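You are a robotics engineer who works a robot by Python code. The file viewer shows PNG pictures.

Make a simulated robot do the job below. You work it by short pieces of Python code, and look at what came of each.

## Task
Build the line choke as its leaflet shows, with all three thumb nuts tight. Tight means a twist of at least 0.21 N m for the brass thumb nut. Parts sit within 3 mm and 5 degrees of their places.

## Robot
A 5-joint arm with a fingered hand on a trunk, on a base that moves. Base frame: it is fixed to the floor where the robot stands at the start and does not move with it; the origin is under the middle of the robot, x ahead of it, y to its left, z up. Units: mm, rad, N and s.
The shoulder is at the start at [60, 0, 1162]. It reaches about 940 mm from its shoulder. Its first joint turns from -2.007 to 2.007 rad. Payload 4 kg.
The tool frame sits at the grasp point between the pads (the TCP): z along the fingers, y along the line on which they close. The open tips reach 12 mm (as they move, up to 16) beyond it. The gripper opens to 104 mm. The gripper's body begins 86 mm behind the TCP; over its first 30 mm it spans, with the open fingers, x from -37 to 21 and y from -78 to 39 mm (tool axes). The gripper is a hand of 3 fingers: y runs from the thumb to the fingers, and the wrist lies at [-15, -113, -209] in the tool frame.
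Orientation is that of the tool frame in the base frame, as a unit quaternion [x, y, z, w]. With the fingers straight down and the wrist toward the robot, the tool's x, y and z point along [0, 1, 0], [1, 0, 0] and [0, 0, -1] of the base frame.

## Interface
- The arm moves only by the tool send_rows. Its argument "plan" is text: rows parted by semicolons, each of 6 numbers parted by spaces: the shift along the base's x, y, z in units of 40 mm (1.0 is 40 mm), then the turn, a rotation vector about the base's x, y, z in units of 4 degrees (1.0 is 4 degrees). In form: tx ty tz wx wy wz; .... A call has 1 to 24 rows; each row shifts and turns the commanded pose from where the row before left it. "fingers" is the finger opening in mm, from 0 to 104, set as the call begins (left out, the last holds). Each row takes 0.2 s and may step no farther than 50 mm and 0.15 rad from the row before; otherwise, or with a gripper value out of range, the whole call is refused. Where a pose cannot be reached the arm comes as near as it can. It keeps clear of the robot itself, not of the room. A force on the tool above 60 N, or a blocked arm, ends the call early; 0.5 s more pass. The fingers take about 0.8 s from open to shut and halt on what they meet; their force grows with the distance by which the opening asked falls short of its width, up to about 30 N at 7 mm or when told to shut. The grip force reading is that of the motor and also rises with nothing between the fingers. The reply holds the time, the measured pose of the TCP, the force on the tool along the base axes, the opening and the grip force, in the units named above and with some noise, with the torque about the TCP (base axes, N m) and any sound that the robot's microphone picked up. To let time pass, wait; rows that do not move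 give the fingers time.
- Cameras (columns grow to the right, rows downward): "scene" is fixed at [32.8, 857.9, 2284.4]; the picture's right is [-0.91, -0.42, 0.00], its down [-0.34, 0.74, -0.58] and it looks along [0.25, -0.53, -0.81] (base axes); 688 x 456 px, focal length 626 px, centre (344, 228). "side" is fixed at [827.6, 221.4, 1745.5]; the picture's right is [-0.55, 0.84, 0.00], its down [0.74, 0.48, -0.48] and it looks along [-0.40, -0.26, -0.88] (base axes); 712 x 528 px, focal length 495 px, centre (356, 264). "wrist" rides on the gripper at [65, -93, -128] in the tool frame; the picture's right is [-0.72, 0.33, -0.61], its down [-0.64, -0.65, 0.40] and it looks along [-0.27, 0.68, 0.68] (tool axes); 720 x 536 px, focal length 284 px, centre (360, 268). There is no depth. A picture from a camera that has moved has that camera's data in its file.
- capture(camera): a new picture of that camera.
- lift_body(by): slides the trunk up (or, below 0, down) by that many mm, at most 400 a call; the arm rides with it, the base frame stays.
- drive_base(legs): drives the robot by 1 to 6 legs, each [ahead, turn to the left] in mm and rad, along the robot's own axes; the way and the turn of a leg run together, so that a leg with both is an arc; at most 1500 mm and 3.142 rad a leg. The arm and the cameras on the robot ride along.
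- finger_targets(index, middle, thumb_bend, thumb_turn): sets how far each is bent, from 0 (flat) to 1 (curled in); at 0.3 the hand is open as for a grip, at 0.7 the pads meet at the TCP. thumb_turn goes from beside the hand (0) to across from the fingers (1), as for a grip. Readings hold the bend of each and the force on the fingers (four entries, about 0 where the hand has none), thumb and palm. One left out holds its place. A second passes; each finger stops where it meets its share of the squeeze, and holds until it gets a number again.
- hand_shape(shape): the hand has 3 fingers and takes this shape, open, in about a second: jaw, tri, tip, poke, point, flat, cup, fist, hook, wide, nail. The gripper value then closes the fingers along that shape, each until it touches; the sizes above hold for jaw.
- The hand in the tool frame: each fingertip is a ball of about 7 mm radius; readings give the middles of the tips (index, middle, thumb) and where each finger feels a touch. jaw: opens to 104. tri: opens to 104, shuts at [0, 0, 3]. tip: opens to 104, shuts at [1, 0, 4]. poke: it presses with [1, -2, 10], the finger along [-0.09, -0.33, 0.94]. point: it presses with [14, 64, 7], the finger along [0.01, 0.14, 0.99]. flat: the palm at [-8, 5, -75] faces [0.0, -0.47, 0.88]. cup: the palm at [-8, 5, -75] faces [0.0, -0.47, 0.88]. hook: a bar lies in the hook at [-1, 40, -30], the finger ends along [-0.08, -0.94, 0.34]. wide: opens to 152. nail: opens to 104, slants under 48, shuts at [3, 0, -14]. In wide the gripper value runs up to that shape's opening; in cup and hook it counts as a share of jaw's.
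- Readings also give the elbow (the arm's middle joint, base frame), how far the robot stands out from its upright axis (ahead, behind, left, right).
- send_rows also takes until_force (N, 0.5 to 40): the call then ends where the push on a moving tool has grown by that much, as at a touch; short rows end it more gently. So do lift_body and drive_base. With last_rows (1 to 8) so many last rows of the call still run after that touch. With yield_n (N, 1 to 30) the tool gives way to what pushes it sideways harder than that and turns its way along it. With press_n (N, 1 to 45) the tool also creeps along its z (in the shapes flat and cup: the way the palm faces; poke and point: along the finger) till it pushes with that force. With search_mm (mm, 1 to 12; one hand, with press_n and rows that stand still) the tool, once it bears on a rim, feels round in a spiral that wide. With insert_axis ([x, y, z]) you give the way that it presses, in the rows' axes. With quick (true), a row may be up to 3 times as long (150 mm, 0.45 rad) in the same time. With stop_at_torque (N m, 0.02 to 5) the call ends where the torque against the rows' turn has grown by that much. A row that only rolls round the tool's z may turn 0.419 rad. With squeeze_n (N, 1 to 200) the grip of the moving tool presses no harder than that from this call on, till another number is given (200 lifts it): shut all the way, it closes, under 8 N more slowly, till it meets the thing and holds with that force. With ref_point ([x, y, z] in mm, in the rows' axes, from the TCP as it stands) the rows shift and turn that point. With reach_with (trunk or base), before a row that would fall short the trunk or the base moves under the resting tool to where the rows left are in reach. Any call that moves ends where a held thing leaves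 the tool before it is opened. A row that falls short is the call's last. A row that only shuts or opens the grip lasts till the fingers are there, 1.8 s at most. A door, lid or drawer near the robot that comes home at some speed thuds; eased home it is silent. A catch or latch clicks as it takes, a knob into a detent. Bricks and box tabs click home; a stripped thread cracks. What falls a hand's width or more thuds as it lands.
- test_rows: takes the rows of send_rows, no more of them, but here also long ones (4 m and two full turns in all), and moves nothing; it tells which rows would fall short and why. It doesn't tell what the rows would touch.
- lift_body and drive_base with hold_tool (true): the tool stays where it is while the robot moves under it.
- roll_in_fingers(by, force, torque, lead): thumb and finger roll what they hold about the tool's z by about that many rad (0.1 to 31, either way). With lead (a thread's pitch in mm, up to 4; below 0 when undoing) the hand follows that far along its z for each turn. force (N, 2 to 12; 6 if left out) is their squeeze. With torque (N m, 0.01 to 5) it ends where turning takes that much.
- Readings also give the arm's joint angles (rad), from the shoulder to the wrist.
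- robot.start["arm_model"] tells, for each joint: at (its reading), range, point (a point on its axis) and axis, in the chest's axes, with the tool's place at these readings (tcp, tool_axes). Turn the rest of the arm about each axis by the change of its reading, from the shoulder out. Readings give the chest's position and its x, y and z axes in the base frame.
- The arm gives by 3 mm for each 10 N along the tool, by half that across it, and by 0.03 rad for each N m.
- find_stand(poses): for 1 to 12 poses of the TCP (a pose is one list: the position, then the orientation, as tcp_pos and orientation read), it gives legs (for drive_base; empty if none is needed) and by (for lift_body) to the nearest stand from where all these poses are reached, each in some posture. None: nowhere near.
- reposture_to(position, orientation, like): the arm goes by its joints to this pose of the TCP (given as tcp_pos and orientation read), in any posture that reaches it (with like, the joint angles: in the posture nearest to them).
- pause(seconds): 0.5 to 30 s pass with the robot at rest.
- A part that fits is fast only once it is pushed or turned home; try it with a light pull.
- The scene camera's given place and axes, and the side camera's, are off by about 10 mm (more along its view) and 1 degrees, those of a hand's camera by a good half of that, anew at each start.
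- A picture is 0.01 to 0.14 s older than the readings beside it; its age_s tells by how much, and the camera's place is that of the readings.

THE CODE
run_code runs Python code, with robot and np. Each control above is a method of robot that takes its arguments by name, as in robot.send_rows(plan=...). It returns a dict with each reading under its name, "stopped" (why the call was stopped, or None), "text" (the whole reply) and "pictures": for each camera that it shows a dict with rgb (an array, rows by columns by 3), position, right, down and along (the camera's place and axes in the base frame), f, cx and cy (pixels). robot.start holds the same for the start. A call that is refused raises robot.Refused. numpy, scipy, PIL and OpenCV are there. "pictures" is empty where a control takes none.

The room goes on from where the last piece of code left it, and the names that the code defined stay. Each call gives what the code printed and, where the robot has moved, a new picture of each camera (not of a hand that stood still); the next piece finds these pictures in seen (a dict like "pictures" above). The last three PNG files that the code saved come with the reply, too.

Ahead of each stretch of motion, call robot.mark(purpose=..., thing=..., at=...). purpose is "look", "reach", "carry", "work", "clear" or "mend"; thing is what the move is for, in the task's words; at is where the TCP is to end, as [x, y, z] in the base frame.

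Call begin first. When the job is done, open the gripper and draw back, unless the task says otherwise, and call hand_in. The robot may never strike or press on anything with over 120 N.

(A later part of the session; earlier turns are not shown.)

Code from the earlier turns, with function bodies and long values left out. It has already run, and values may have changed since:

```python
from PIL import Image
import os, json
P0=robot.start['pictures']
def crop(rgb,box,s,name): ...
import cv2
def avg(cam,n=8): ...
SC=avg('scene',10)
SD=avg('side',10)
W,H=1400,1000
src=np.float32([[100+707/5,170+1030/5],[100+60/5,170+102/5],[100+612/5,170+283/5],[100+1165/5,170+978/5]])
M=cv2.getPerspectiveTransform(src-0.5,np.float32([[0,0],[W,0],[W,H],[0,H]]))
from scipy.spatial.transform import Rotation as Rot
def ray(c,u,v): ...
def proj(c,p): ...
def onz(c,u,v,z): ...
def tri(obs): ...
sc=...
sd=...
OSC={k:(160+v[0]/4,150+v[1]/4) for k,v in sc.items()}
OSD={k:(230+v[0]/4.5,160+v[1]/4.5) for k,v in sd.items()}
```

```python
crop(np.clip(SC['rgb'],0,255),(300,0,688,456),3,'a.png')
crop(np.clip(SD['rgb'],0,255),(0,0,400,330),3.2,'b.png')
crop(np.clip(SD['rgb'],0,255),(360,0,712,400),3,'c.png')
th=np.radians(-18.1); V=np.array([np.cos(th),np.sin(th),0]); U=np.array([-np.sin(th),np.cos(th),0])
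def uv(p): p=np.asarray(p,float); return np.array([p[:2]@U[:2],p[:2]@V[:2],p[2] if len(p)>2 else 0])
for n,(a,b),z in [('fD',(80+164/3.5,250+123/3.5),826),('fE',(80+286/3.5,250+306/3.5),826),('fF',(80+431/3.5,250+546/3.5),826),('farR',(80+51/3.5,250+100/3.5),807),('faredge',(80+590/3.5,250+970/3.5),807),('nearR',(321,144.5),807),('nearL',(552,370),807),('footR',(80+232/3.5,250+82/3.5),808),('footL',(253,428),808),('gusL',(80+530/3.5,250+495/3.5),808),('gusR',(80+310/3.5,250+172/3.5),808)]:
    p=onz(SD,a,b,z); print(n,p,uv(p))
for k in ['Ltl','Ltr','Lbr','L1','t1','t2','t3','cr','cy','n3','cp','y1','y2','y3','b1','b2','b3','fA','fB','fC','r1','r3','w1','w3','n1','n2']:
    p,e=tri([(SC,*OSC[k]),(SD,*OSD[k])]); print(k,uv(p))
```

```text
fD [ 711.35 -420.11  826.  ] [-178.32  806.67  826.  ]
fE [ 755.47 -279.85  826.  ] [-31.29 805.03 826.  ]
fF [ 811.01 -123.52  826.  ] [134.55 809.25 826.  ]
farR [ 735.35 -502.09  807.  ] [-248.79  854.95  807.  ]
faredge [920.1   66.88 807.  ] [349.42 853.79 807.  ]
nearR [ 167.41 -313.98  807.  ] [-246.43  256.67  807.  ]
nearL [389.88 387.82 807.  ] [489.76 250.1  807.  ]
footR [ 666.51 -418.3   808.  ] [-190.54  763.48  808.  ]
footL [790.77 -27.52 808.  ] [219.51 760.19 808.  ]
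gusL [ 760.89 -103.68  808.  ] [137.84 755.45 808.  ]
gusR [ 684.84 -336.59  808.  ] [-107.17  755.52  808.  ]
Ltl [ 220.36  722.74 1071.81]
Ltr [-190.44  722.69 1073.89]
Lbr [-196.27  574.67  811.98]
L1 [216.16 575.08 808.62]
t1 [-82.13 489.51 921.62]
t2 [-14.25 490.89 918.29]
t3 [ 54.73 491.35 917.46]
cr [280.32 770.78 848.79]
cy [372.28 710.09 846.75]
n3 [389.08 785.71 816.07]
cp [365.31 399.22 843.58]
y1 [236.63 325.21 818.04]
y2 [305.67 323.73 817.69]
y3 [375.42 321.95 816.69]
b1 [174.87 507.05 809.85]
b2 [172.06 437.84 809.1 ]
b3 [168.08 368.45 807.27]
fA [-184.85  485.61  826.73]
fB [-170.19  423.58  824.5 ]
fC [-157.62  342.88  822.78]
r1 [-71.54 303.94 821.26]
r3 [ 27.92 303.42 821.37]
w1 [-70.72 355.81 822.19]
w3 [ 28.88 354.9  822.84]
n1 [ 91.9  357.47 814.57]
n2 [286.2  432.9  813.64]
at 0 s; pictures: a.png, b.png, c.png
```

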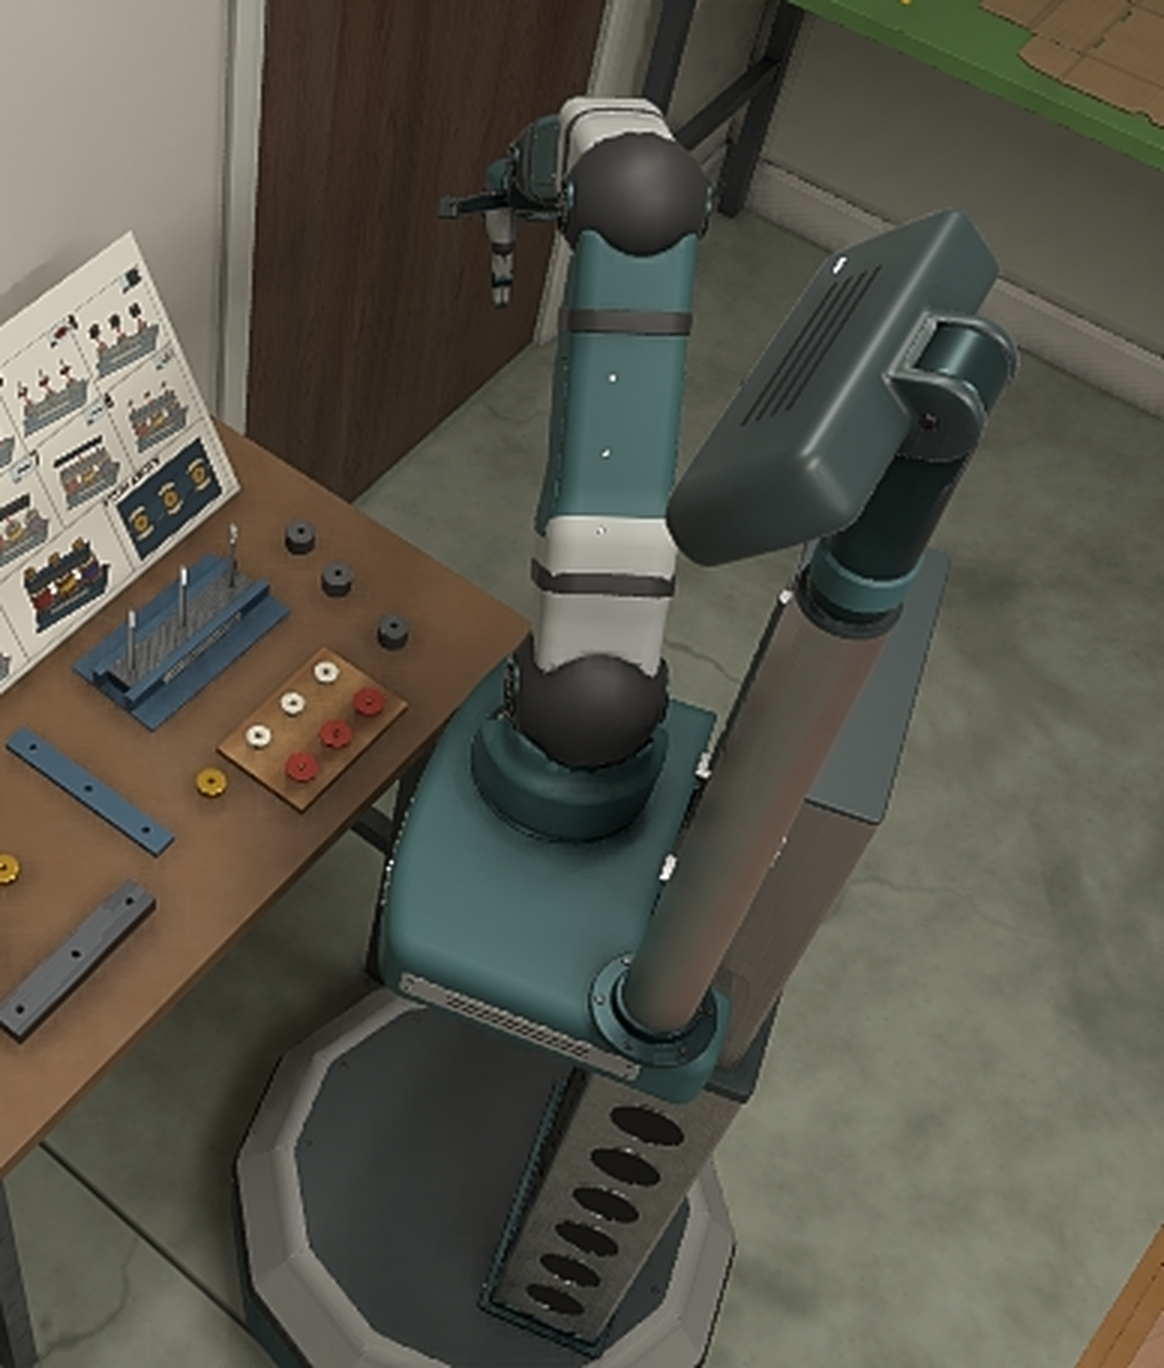

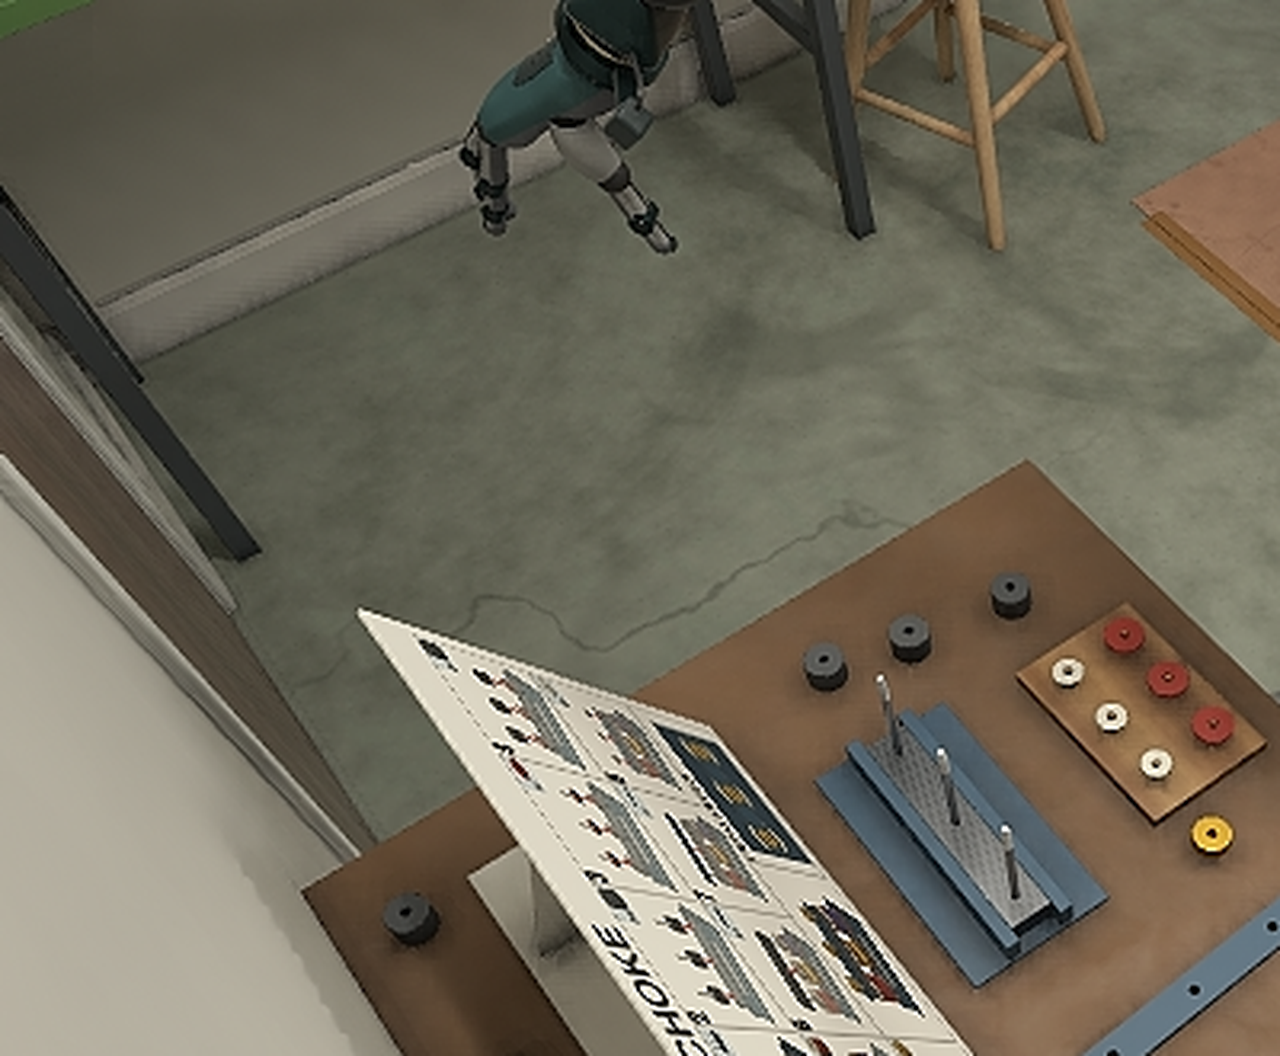

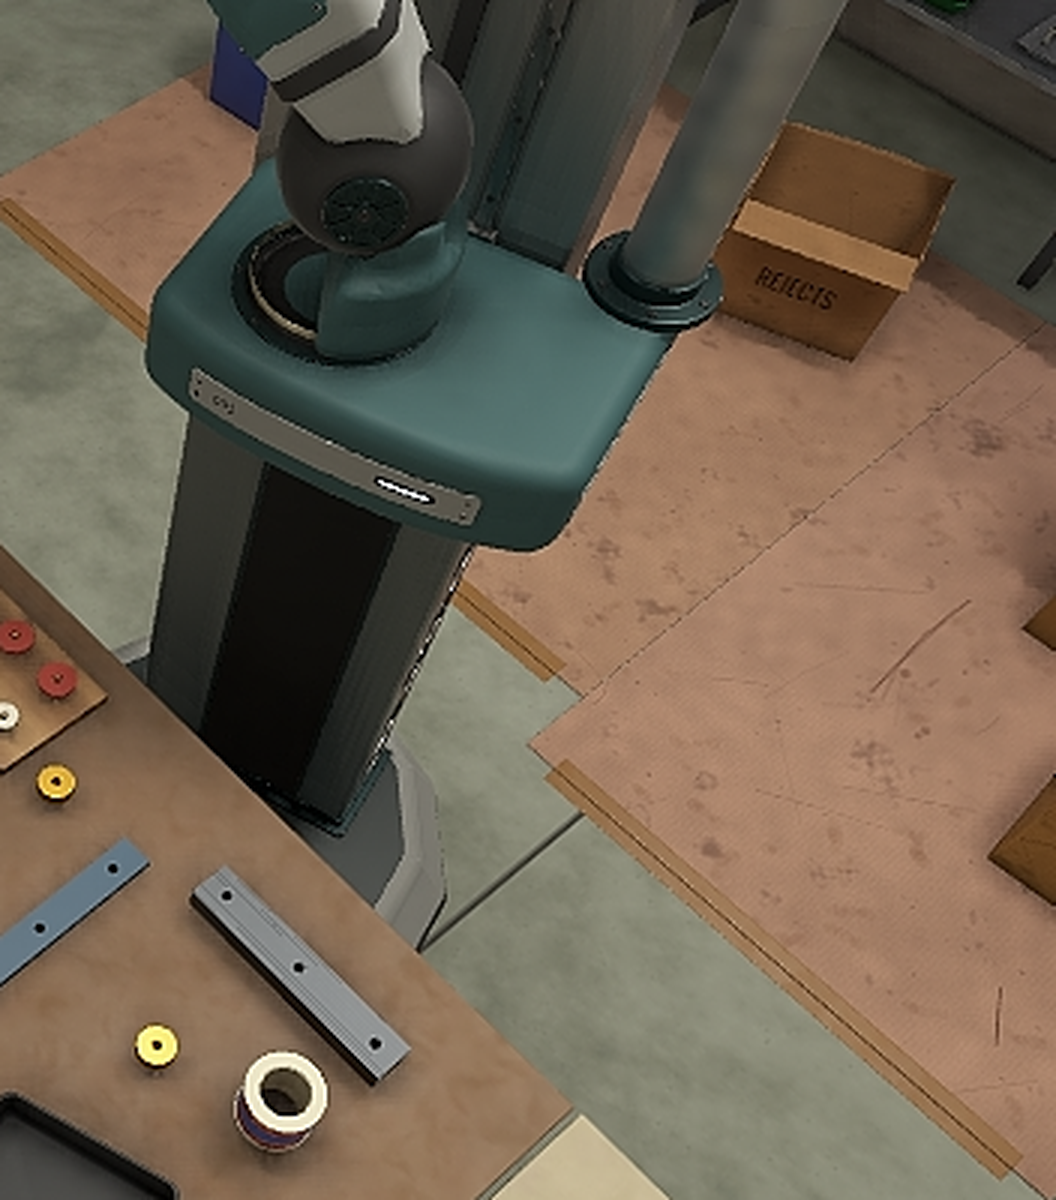

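```python
def A(x,y): return (300+x/3,y/3)
def B(x,y): return (x/3.2,y/3.2)
for n,c,(a,b),z in [('door1',SC,A(355,500),0),('door2',SC,A(535,343),0),('frame2',SC,A(548,343),0),('backleg',SC,A(730,215),0),('wall2',SC,A(1164,420),0),
  ('door1',SD,B(375,835),0),('frame2',SD,B(235,610),0),('gleg1',SD,B(250,558),0),('gleg2',SD,B(862,238),0),('stool',SD,B(997,250),0),('stool2',SD,B(1098,142),0),('paper',SD,B(1135,205),0),('paper2',SD,(360+530/3,745/3),0),('paper3',SD,(360+1010/3,1175/3),0),
  ('tlegL',SC,(303,456),0)]:
    p=onz(c,a,b,z); print(n,p,uv(p))
WR=P0['wrist']
for n,(a,b) in [('doorL',(167,285)),('doorR',(338,264)),('frameL',(147,292)),('skirt',(30,308)),('gleg',(425,470)),('gleg_b',(465,427)),('tleg',(30,322))]:
    p=onz(WR,a,b,0); print('w',n,p,uv(p))
for z in [150,200,250]:
    print(z,[onz(SC,*A(*q),z)[:2].round() for q in [(378,992),(282,1062),(237,1165),(245,1265),(735,1245),(720,1165),(705,1330)]])
print('trunk',[onz(SC,*A(*q),1040)[:2].round() for q in [(385,930),(715,1070),(715,715),(480,690),(410,820)]])
print('trunk',[onz(SD,360+q[0]/3,q[1]/3,1040)[:2].round() for q in [(150,300),(580,480),(680,330),(270,160)]])
# top-down rectified maps
def ortho(c,z,u0,u1,v0,v1,s):
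    us=np.arange(u1,u0,-1/s); vs=np.arange(v1,v0,-1/s)
    UU,VV=np.meshgrid(us,vs); P=UU[...,None]*U+VV[...,None]*V+np.array([0,0,z])
    q=proj(c,P).astype(np.float32)
    return np.clip(cv2.remap(np.asarray(c['rgb']).astype(np.float32),q[...,0]-.5,q[...,1]-.5,cv2.INTER_CUBIC),0,255).astype(np.uint8)
Image.fromarray(ortho(SD,807,-300,550,200,900,1.5)).save('a.png')
Image.fromarray(ortho(SD,0,-2200,800,-1200,1100,0.4)).save('b.png')
Image.fromarray(ortho(SC,0,-2200,800,-1200,1100,0.4)).save('c.png')
```

```text
door1 [  557.86 -1111.36     0.  ] [-883.05  875.52    0.  ]
door2 [  406.5 -1577.4     0. ] [-1373.05   876.44     0.  ]
frame2 [  386.23 -1586.88     0.  ] [-1388.36   860.13     0.  ]
backleg [  187.01 -2045.1      0.  ] [-1885.8    813.12     0.  ]
wall2 [ -598.36 -1847.17     0.  ] [-1941.66     5.12     0.  ]
door1 [  550.64 -1108.21     0.  ] [-882.3   867.69    0.  ]
frame2 [  406.15 -1526.78     0.  ] [-1325.05   860.38     0.  ]
gleg1 [  333.23 -1578.58    -0.  ] [-1396.94   807.16    -0.  ]
gleg2 [ -637.49 -1260.34     0.  ] [-1396.02  -214.39     0.  ]
stool [ -732.31 -1065.77    -0.  ] [-1240.54  -364.96    -0.  ]
stool2 [-1030.58 -1074.59     0.  ] [-1341.59  -645.73     0.  ]
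paper [-937.39 -940.5     0.  ] [-1185.18  -598.82     0.  ]
paper2 [-428.08  281.55    0.  ] [ 134.63 -494.36    0.  ]
paper3 [-192.08  987.41    0.  ] [ 878.88 -489.34    0.  ]
tlegL [437.06 338.33   0.  ] [457.37 310.32   0.  ]
w doorL [ 646.76 -807.31    0.  ] [-566.43  865.57    0.  ]
w doorR [  396.54 -1578.2      0.  ] [-1376.91   867.22     0.  ]
w frameL [ 649.93 -744.21    0.  ] [-505.47  848.98    0.  ]
w skirt [ 730.08 -491.95    0.  ] [-240.79  846.79    0.  ]
w gleg [ -690.08 -1297.17     0.  ] [-1447.37  -252.93     0.  ]
w gleg_b [ -828.9  -1709.73     0.  ] [-1882.65  -256.71     0.  ]
w tleg [ 692.58 -477.07    0.  ] [-238.3   806.52    0.  ]
150 [array([ 203., -232.]), array([276., -94.]), array([274.,  50.]), array([219., 156.]), array([-283., -105.]), array([-243., -192.]), array([-277.,    5.])]
200 [array([ 199., -206.]), array([270., -71.]), array([268.,  69.]), array([214., 172.]), array([-276.,  -82.]), array([-236., -167.]), array([-270.,   25.])]
250 [array([ 195., -181.]), array([264., -49.]), array([263.,  88.]), array([210., 189.]), array([-269.,  -60.]), array([-230., -143.]), array([-263.,   45.])]
trunk [array([145., 173.]), array([-107.,  178.]), array([ -27., -123.]), array([153., -66.]), array([162.,  74.])]
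trunk [array([ 141., -100.]), array([129., 196.]), array([-24., 202.]), array([-23., -98.])]
at 0 s; pictures: a.png, b.png, c.png
```

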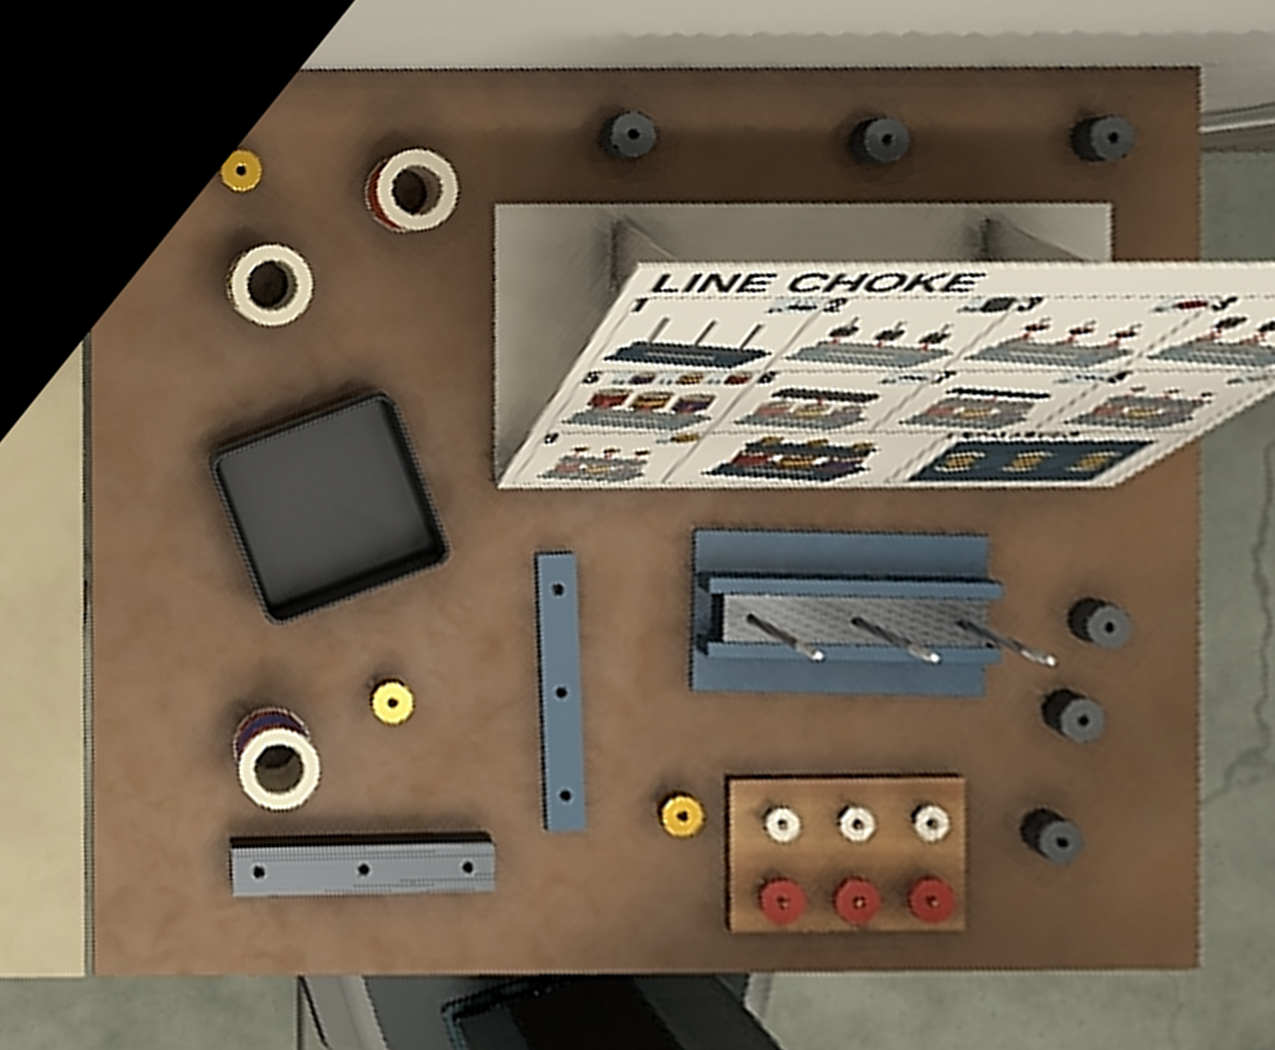

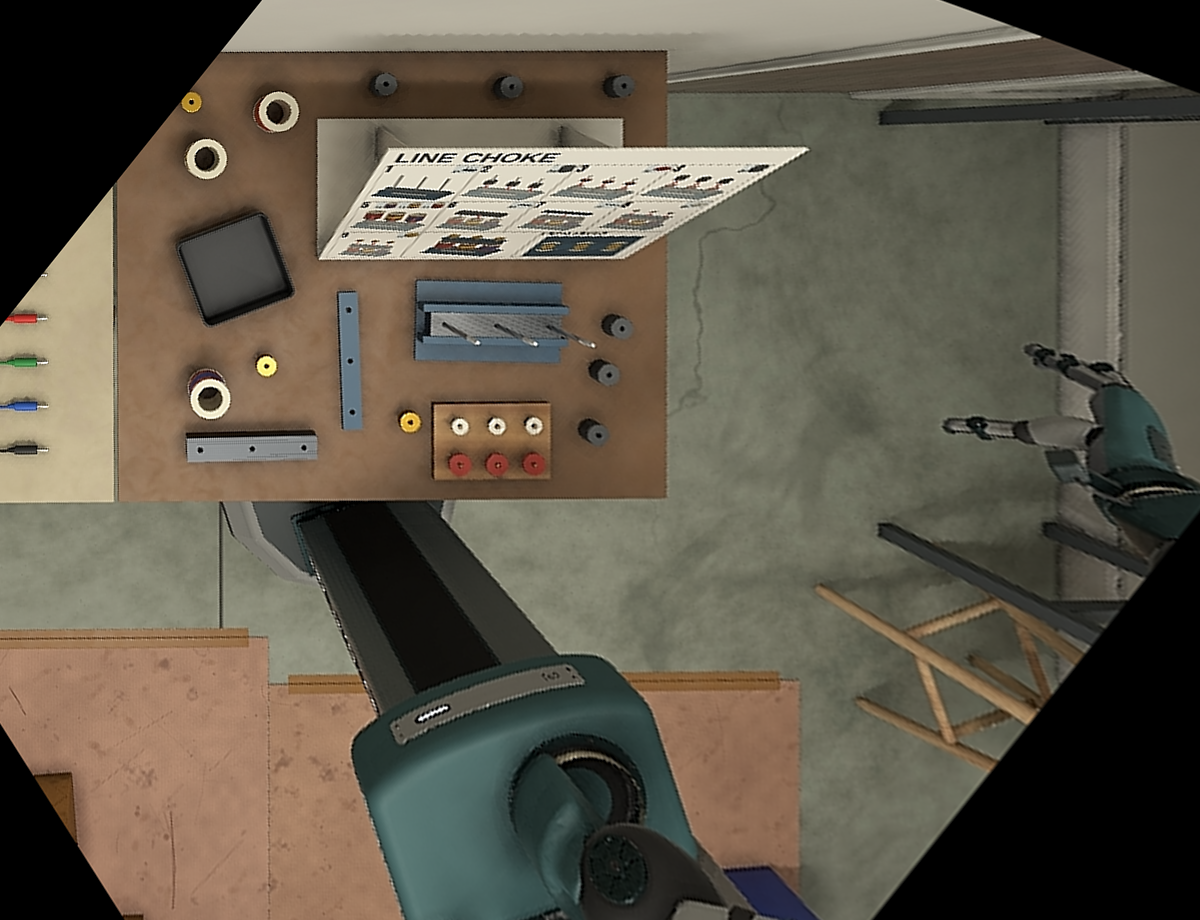

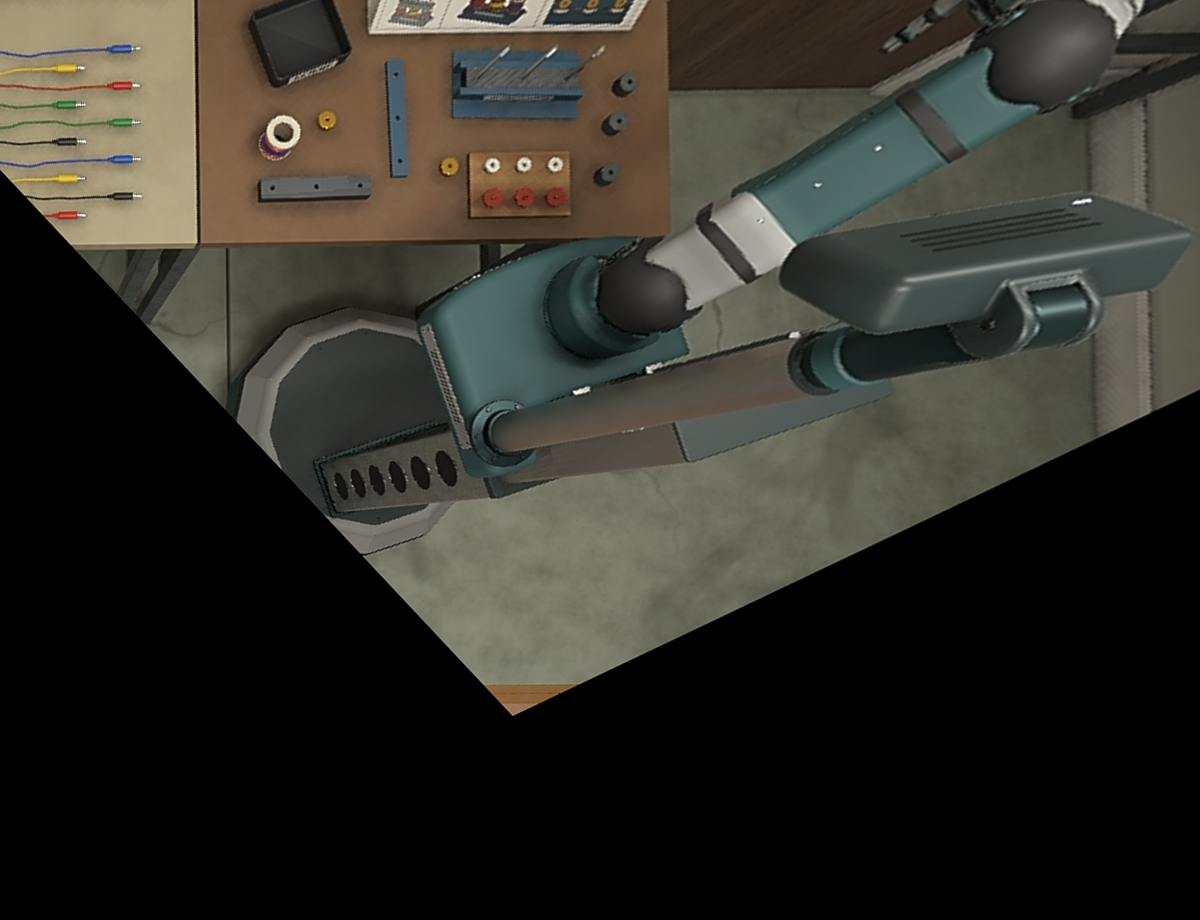

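```python
AM=robot.start['arm_model']
JI=[0,1,3,5,6]
def fk_chest(q):
    R=np.eye(3);t=np.zeros(3); pts=[]
    for j,i in enumerate(JI):
        ax=np.array(AM['axis'][i]);ax/=np.linalg.norm(ax); pt=np.array(AM['point'][i])
        pts.append(R@pt+t)
        Ri=Rot.from_rotvec(ax*(q[j]-AM['at'][i])).as_matrix()
        t=R@(pt-Ri@pt)+t; R=R@Ri
    T=Rot.from_matrix(np.array(AM['tool_axes']).T).as_matrix()
    return R@np.array(AM['tcp'])+t, R@T, pts
q0=[AM['at'][i] for i in JI]
p,R,pts=fk_chest([0,q0[1],q0[2],q0[3],0]); print(p,R,pts,sep='\n')
print('wrist in tool',R.T@(pts[3]-p))
LAST=robot.start
class S: pass
S.chest=np.array([0.,0.,1162.]); S.head=0.0
OFFX=p[1]
AX=np.array([0,0.602,0.7986]); AX/=np.linalg.norm(AX)
WT=np.array([-OFFX,-112.6,-209.3])
def shoulder(): return S.chest+60*np.array([np.cos(S.head),np.sin(S.head),0])
def Rtool(p,beta=0.,rho=0.,sh=None):
    # beta: pitch (fingers toward robot), rho: roll joint; yaw follows from the arm's plane
    sh=shoulder() if sh is None else sh
    R0=np.array([[0,1,0],[1,0,0],[0,0,-1.]]).T
    R1=Rot.from_rotvec([0,beta,0]).as_matrix()@R0@Rot.from_rotvec(AX*rho).as_matrix()
    off=-(R1@WT)[1]
    d=np.asarray(p,float)[:2]-sh[:2]
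    yaw=np.arctan2(d[1],d[0])-np.arcsin(off/np.linalg.norm(d))
    return Rot.from_rotvec([0,0,yaw]).as_matrix()@R1
print(Rot.from_matrix(Rtool(robot.start['tcp_pos'])).as_quat())
S.p=np.array(robot.start['tcp_pos'],float); S.R=Rot.from_quat(robot.start['orientation']).as_matrix(); S.beta=0.;S.rho=0.
def mkpath(wps,p0=None,vmax=42,vend=6,vstart=14,blend=35):
    # wps: list of (x,y,z[,beta,rho]); corners rounded, eased
    p0=S.p if p0 is None else p0
    P=[np.r_[p0,S.beta*200,S.rho*200]]
    for w in wps:
        w=np.array(w,float); P.append(np.r_[w[:3],(w[3:5]*200 if len(w)>3 else P[-1][3:])])
    D=[P[0]]
    for i in range(1,len(P)-1):
        a,b,c=P[i-1],P[i],P[i+1]; la,lc=np.linalg.norm(a-b),np.linalg.norm(c-b)
        r=min(blend,la*0.5,lc*0.5); a2=b+(a-b)*r/max(la,1e-9); c2=b+(c-b)*r/max(lc,1e-9)
        for t in np.linspace(0,1,12): D.append((1-t)**2*a2+2*t*(1-t)*b+t*t*c2)
    D.append(P[-1]); D=np.array(D); s=np.r_[0,np.cumsum(np.linalg.norm(np.diff(D,axis=0),axis=1))]; L=s[-1]
    for n in range(1,200):
        i=np.arange(n); v=np.minimum(vmax,np.minimum(vstart+14*i,vend+12*(n-1-i))).astype(float)
        if v.sum()>=L: break
    ss=np.cumsum(v)*L/v.sum()
    Q=np.stack([np.interp(ss,s,D[:,k]) for k in range(5)],1); Q[:,3:]/=200
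    return Q
def rows_of(Q):
    p,R=S.p.copy(),S.R.copy(); rows=[];poses=[]
    for q in Q:
        R2=Rtool(q[:3],q[3],q[4]); w=Rot.from_matrix(R2@R.T).as_rotvec(); d=q[:3]-p
        k=int(np.ceil(max(np.linalg.norm(w)/0.148,np.linalg.norm(d)/49.5,1e-6)))
        for j in range(k):
            rows.append(' '.join('%.4f'%x for x in np.r_[d/40/k,np.degrees(w)/4/k]))
            poses.append((p+d*(j+1)/k,Rot.from_rotvec(w*(j+1)/k).as_matrix()@R,q[3],q[4]))
        p,R=q[:3].copy(),R2
    return rows,poses
def brief(r):
    global LAST; LAST=r
    print('t',r['time_s'],'tcp',r['tcp_pos'],'cmd',S.p.round(1),'F',r['ft_force'],'T',r['ft_torque'],'w',r['width'],'g',r['gripper_force'],'stop',r['stopped'])
    known=('time_s','tcp_pos','orientation','ft_force','ft_torque','width','gripper_force','shape','bend','finger forces','fingertips','joint angles','elbow','trunk travel','robot x','stands out','chest ')
    for l in r['text'].split('\n'):
        if not l.startswith(known): print('   >',l)
def sync(r):
    S.p=np.array(r['tcp_pos'],float); S.R=Rot.from_quat(r['orientation']).as_matrix()
def go(wps,test=False,vmax=42,vend=6,vstart=14,blend=35,still=0,**kw):
    Q=mkpath(wps,vmax=vmax,vend=vend,vstart=vstart,blend=blend); rows,poses=rows_of(Q)
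    for i in range(still): rows.append('0 0 0 0 0 0'); poses.append(poses[-1])
    if test:
        print(len(rows),robot.test_rows(plan='; '.join(rows[:24]))['text']); return
    for a in range(0,len(rows),24):
        r=robot.send_rows(plan='; '.join(rows[a:a+24]),**kw)
        ps=poses[min(a+24,len(rows))-1]; S.p,S.R,S.beta,S.rho=ps[0].copy(),ps[1],ps[2],ps[3]
        if r['stopped']: sync(r)
        brief(r)
        if r['stopped']: break
    return r
def W(u,v,z): return u*U+v*V+np.array([0,0,z])
go([(300,-330,1010),(290,-275,950)],test=True)
```

```text
[ 683.52   15.14 -142.49]
[[-0.  1. -0.]
 [ 1.  0. -0.]
 [-0. -0. -1.]]
[array([ 60. ,   0.1, -99.9]), array([60.01,  0.11,  0.1 ]), array([274.2 ,   0.08, 265.88]), array([570.06,   0.09,  66.75]), array([612.18,   0.07,  10.85])]
wrist in tool [ -15.07 -113.47 -209.24]
[0.98 0.18 0.   0.  ]
11 would fall short: row 9, 10 (row 9: joint 3 at its end (1 is at the shoulder); short by 18.0 mm and 0.017 rad; the last pose is in reach with the trunk moved by -150.0 mm; with reach_with the robot looks for a place from which the rows are in reach)
fingertips at the last pose, as now bent (base frame): [[330.0, -317.0, 947.0], [317.0, -328.0, 946.0], [254.0, -228.0, 948.0]]
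at 0 s; pictures: scene, wrist, side
```

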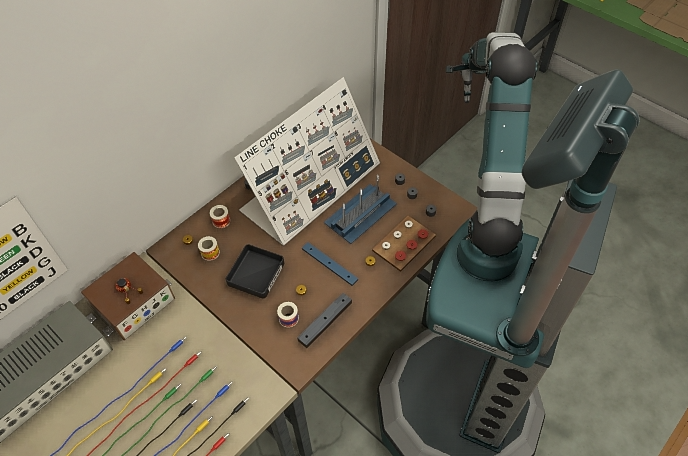

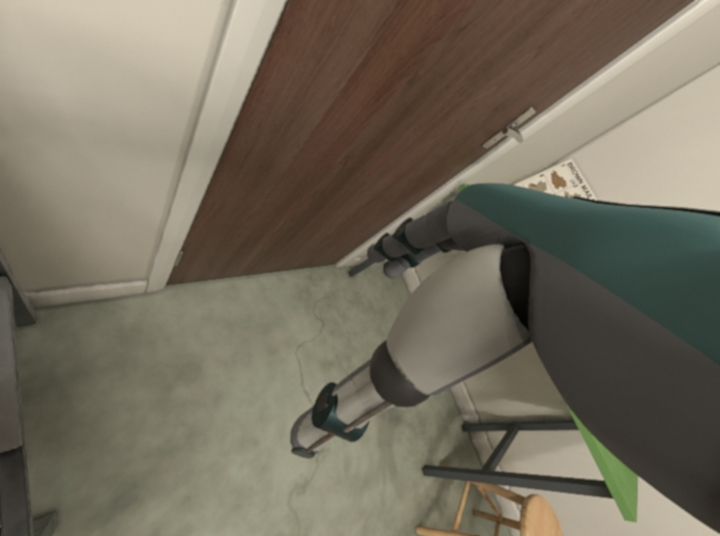

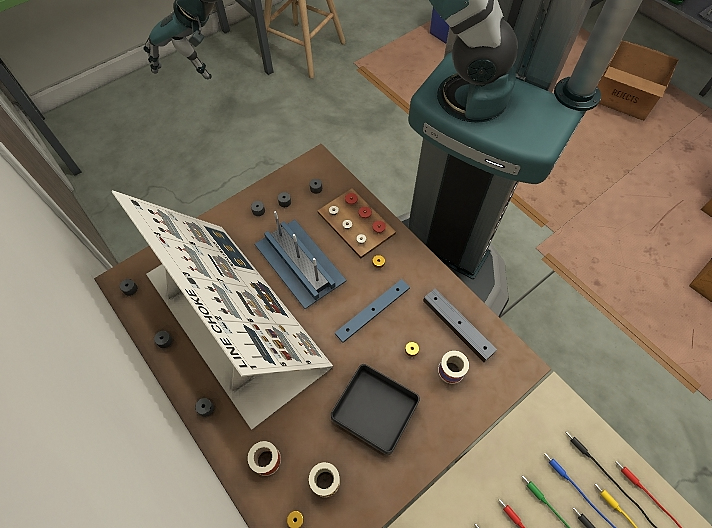

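```python
def ik(p,beta=0,rho=0,sh=None):
    sh=shoulder() if sh is None else sh
    R=Rtool(p,beta,rho,sh); w=np.asarray(p)+R@WT; d=w-sh; r=np.hypot(d[0],d[1]); h=d[2]
    L1,L2=341.4,356.6; D=np.hypot(r,h)
    if D>L1+L2: return None
    a=np.arctan2(h,r)+np.arccos((L1*L1+D*D-L2*L2)/(2*L1*D)); e=sh+np.r_[d[:2]/r*L1*np.cos(a),L1*np.sin(a)]
    b=np.arctan2(w[2]-e[2],r-L1*np.cos(a))
    q2=0.56863+(np.radians(51.14)-a); q4=1.69978+((a-b)-np.radians(51.14+33.94)); q6=0.22759+((b+np.radians(53)+beta)-np.radians(53-33.94))
    return dict(w=w,e=e,D=D,q=np.array([q2,q4,q6]),slope=-np.degrees(b))
for dz in (150,180,220):
    sh=np.array([60,0,1162+dz])
    print(dz,[ (round(ik(W(*a),sh=sh)['D']),ik(W(*a),sh=sh)['q'].round(2).tolist()) for a in [(-158,343,950),(28,304,822),(28,304,860),(28,390,945),(-14,490,945),(-14,490,845)]])
def longtest(pts):
    p,R=S.p.copy(),S.R.copy(); rows=[]
    for q in pts:
        q=np.array(q,float); R2=Rtool(q[:3],*q[3:]); w=Rot.from_matrix(R2@R.T).as_rotvec(); d=q[:3]-p
        rows.append(' '.join('%.4f'%x for x in np.r_[d/40,np.degrees(w)/4])); p,R=q[:3],R2
    print(robot.test_rows(plan='; '.join(rows))['text'])
dz=np.array([0,0,180])
longtest([W(*a)-dz for a in [(-170,424,1000),(-158,343,930),(-158,343,822),(-158,343,900),(-82,490,945),(-14,490,845),(-14,490,945),(28,390,945),(28,304,860),(28,304,820),(28,304,860),(-22,304,860),(-22,304,820),(-22,304,860),(-71,304,860),(-71,304,820)]])
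```

```text
150 [(270, [0.84, 2.56, -0.9]), (311, [1.43, 2.43, -1.37]), (277, [1.31, 2.54, -1.36]), (271, [0.86, 2.56, -0.92]), (358, [0.85, 2.28, -0.63]), (412, [1.17, 2.09, -0.77])]
180 [(288, [0.95, 2.51, -0.96]), (338, [1.52, 2.35, -1.37]), (304, [1.41, 2.46, -1.37]), (289, [0.98, 2.5, -0.98]), (372, [0.95, 2.23, -0.68]), (431, [1.26, 2.02, -0.79])]
220 [(315, [1.1, 2.42, -1.02]), (375, [1.63, 2.22, -1.35]), (340, [1.53, 2.34, -1.37]), (317, [1.12, 2.42, -1.04]), (394, [1.07, 2.16, -0.74]), (459, [1.38, 1.92, -0.8])]
every row is in reach
fingertips at the last pose, as now bent (base frame): [[314.0, -196.0, 637.0], [304.0, -209.0, 636.0], [223.0, -123.0, 638.0]]
at 0 s; pictures: scene, wrist, side
```

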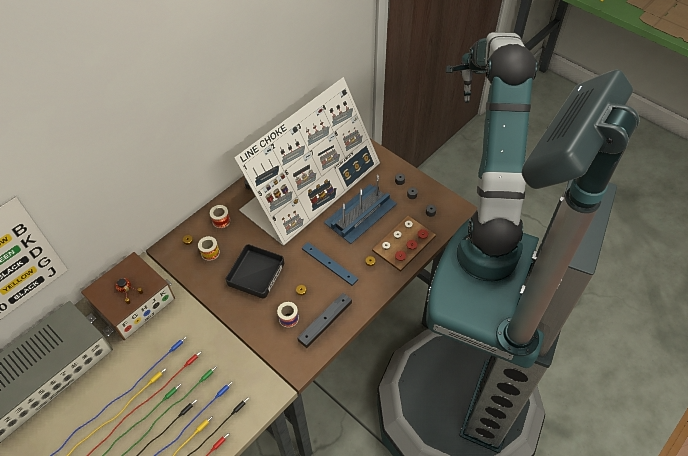

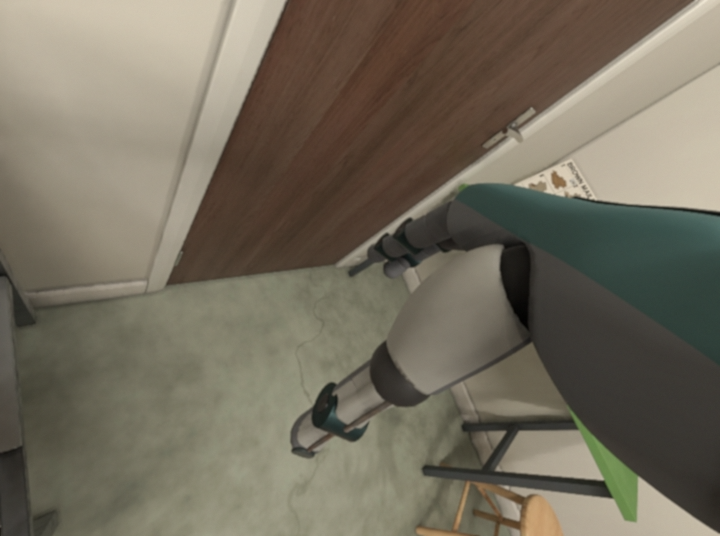

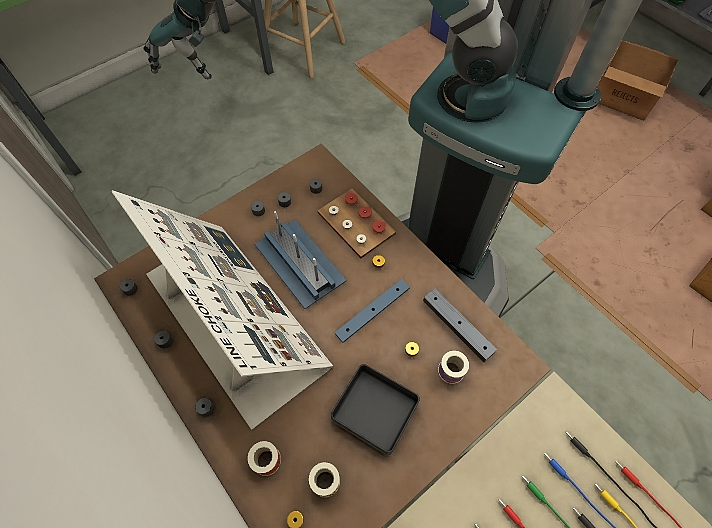

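```python
VIEWS={}
def snap(name,n=4,cams=('wrist','side','scene')):
    out={}
    for cam in cams:
        ps=[robot.capture(camera=cam)['pictures'][cam] for i in range(n)]
        p=dict(ps[-1]); p['rgb']=np.mean([np.asarray(q['rgb'],float) for q in ps],0)
        for k in ('position','right','down','along'): p[k]=np.mean([q[k] for q in ps],0)
        p['sd']=np.std([q['position'] for q in ps],0)
        out[cam]=p
    out['r']={k:v for k,v in LAST.items() if k!='pictures'}; out['cmd']=(S.p.copy(),S.R.copy())
    VIEWS[name]=out; return out
robot.mark(purpose='reach',thing='first core ring',at=[350,-293,826])
r=robot.lift_body(by=200,hold_tool=True); brief(r); print(r['chest position'],r['orientation'])
S.chest[2]=r['chest position'][2]
r=go([(330,-400,1000),(350,-293,960)],fingers=52)
print(r['text'])
v=snap('h1'); print({k:x for k,x in v['wrist'].items() if k!='rgb'})
crop(v['wrist']['rgb'],(0,0,720,536),2,'a.png')
```

```text
t 3.4 tcp [294.8, -578.2, 1019.0] cmd [ 294.6 -577.8 1019.5] F [-0.1, -1.4, 0.1] T [-0.04, 0.02, 0.03] w 103.6 g 0.0 stop None
[0.2, -0.6, 1359.0] [0.983, 0.183, -0.001, 0.0]
t 6.0 tcp [349.3, -294.1, 959.2] cmd [ 350. -293.  960.] F [-0.8, 0.7, -0.3] T [0.01, -0.04, 0.0] w 49.7 g 0.0 stop None
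   > joints allow a turn about the tool's z of: [0.0, 0.0]
time_s: 6.0
tcp_pos: [349.3, -294.1, 959.2]
orientation: [0.932, 0.363, 0.0, -0.001]
ft_force: [-0.8, 0.7, -0.3]
ft_torque: [0.01, -0.04, 0.0]
width: 49.7
gripper_force: 0.0
shape: jaw
bend: [0.5, 0.5, 0.51, 1.0]
finger forces: [0.0, 0.0, 0.0, 0.0, 0.0, 0.0]
fingertips: [[6.1, 33.4, 3.6], [-10.9, 33.3, 4.4], [-1.5, -33.9, 2.6]]
joint angles: [0.829, 0.953, 0.0, 2.288, 0.0, -0.742, -0.002]
elbow: [263.7, -219.9, 1526.7]
joints allow a turn about the tool's z of: [0.0, 0.0]
trunk travel left (down, up): [-875.0, 115.0]
robot x, y, heading: [-0.5, 1.7, 0.001]
stands out: [400.0, 286.0, 326.0, 357.0]
chest position: [0.3, -0.5, 1358.9]
chest axes: [[1.0, 0.0, -0.0001], [0.0, 1.0, 0.0], [0.0001, 0.0, 1.0]]
{'position': array([ 336.4, -182. , 1086.9]), 'right': array([-0.31, -0.73,  0.61]), 'down': array([-0.91,  0.05, -0.4 ]), 'along': array([ 0.26, -0.68, -0.68]), 'f': 284.5, 'cx': 360.0, 'cy': 268.0, 'age_s': 0.047, 'sd': array([0., 0., 0.])}
at 6 s; pictures: scene, wrist, side, a.png
```

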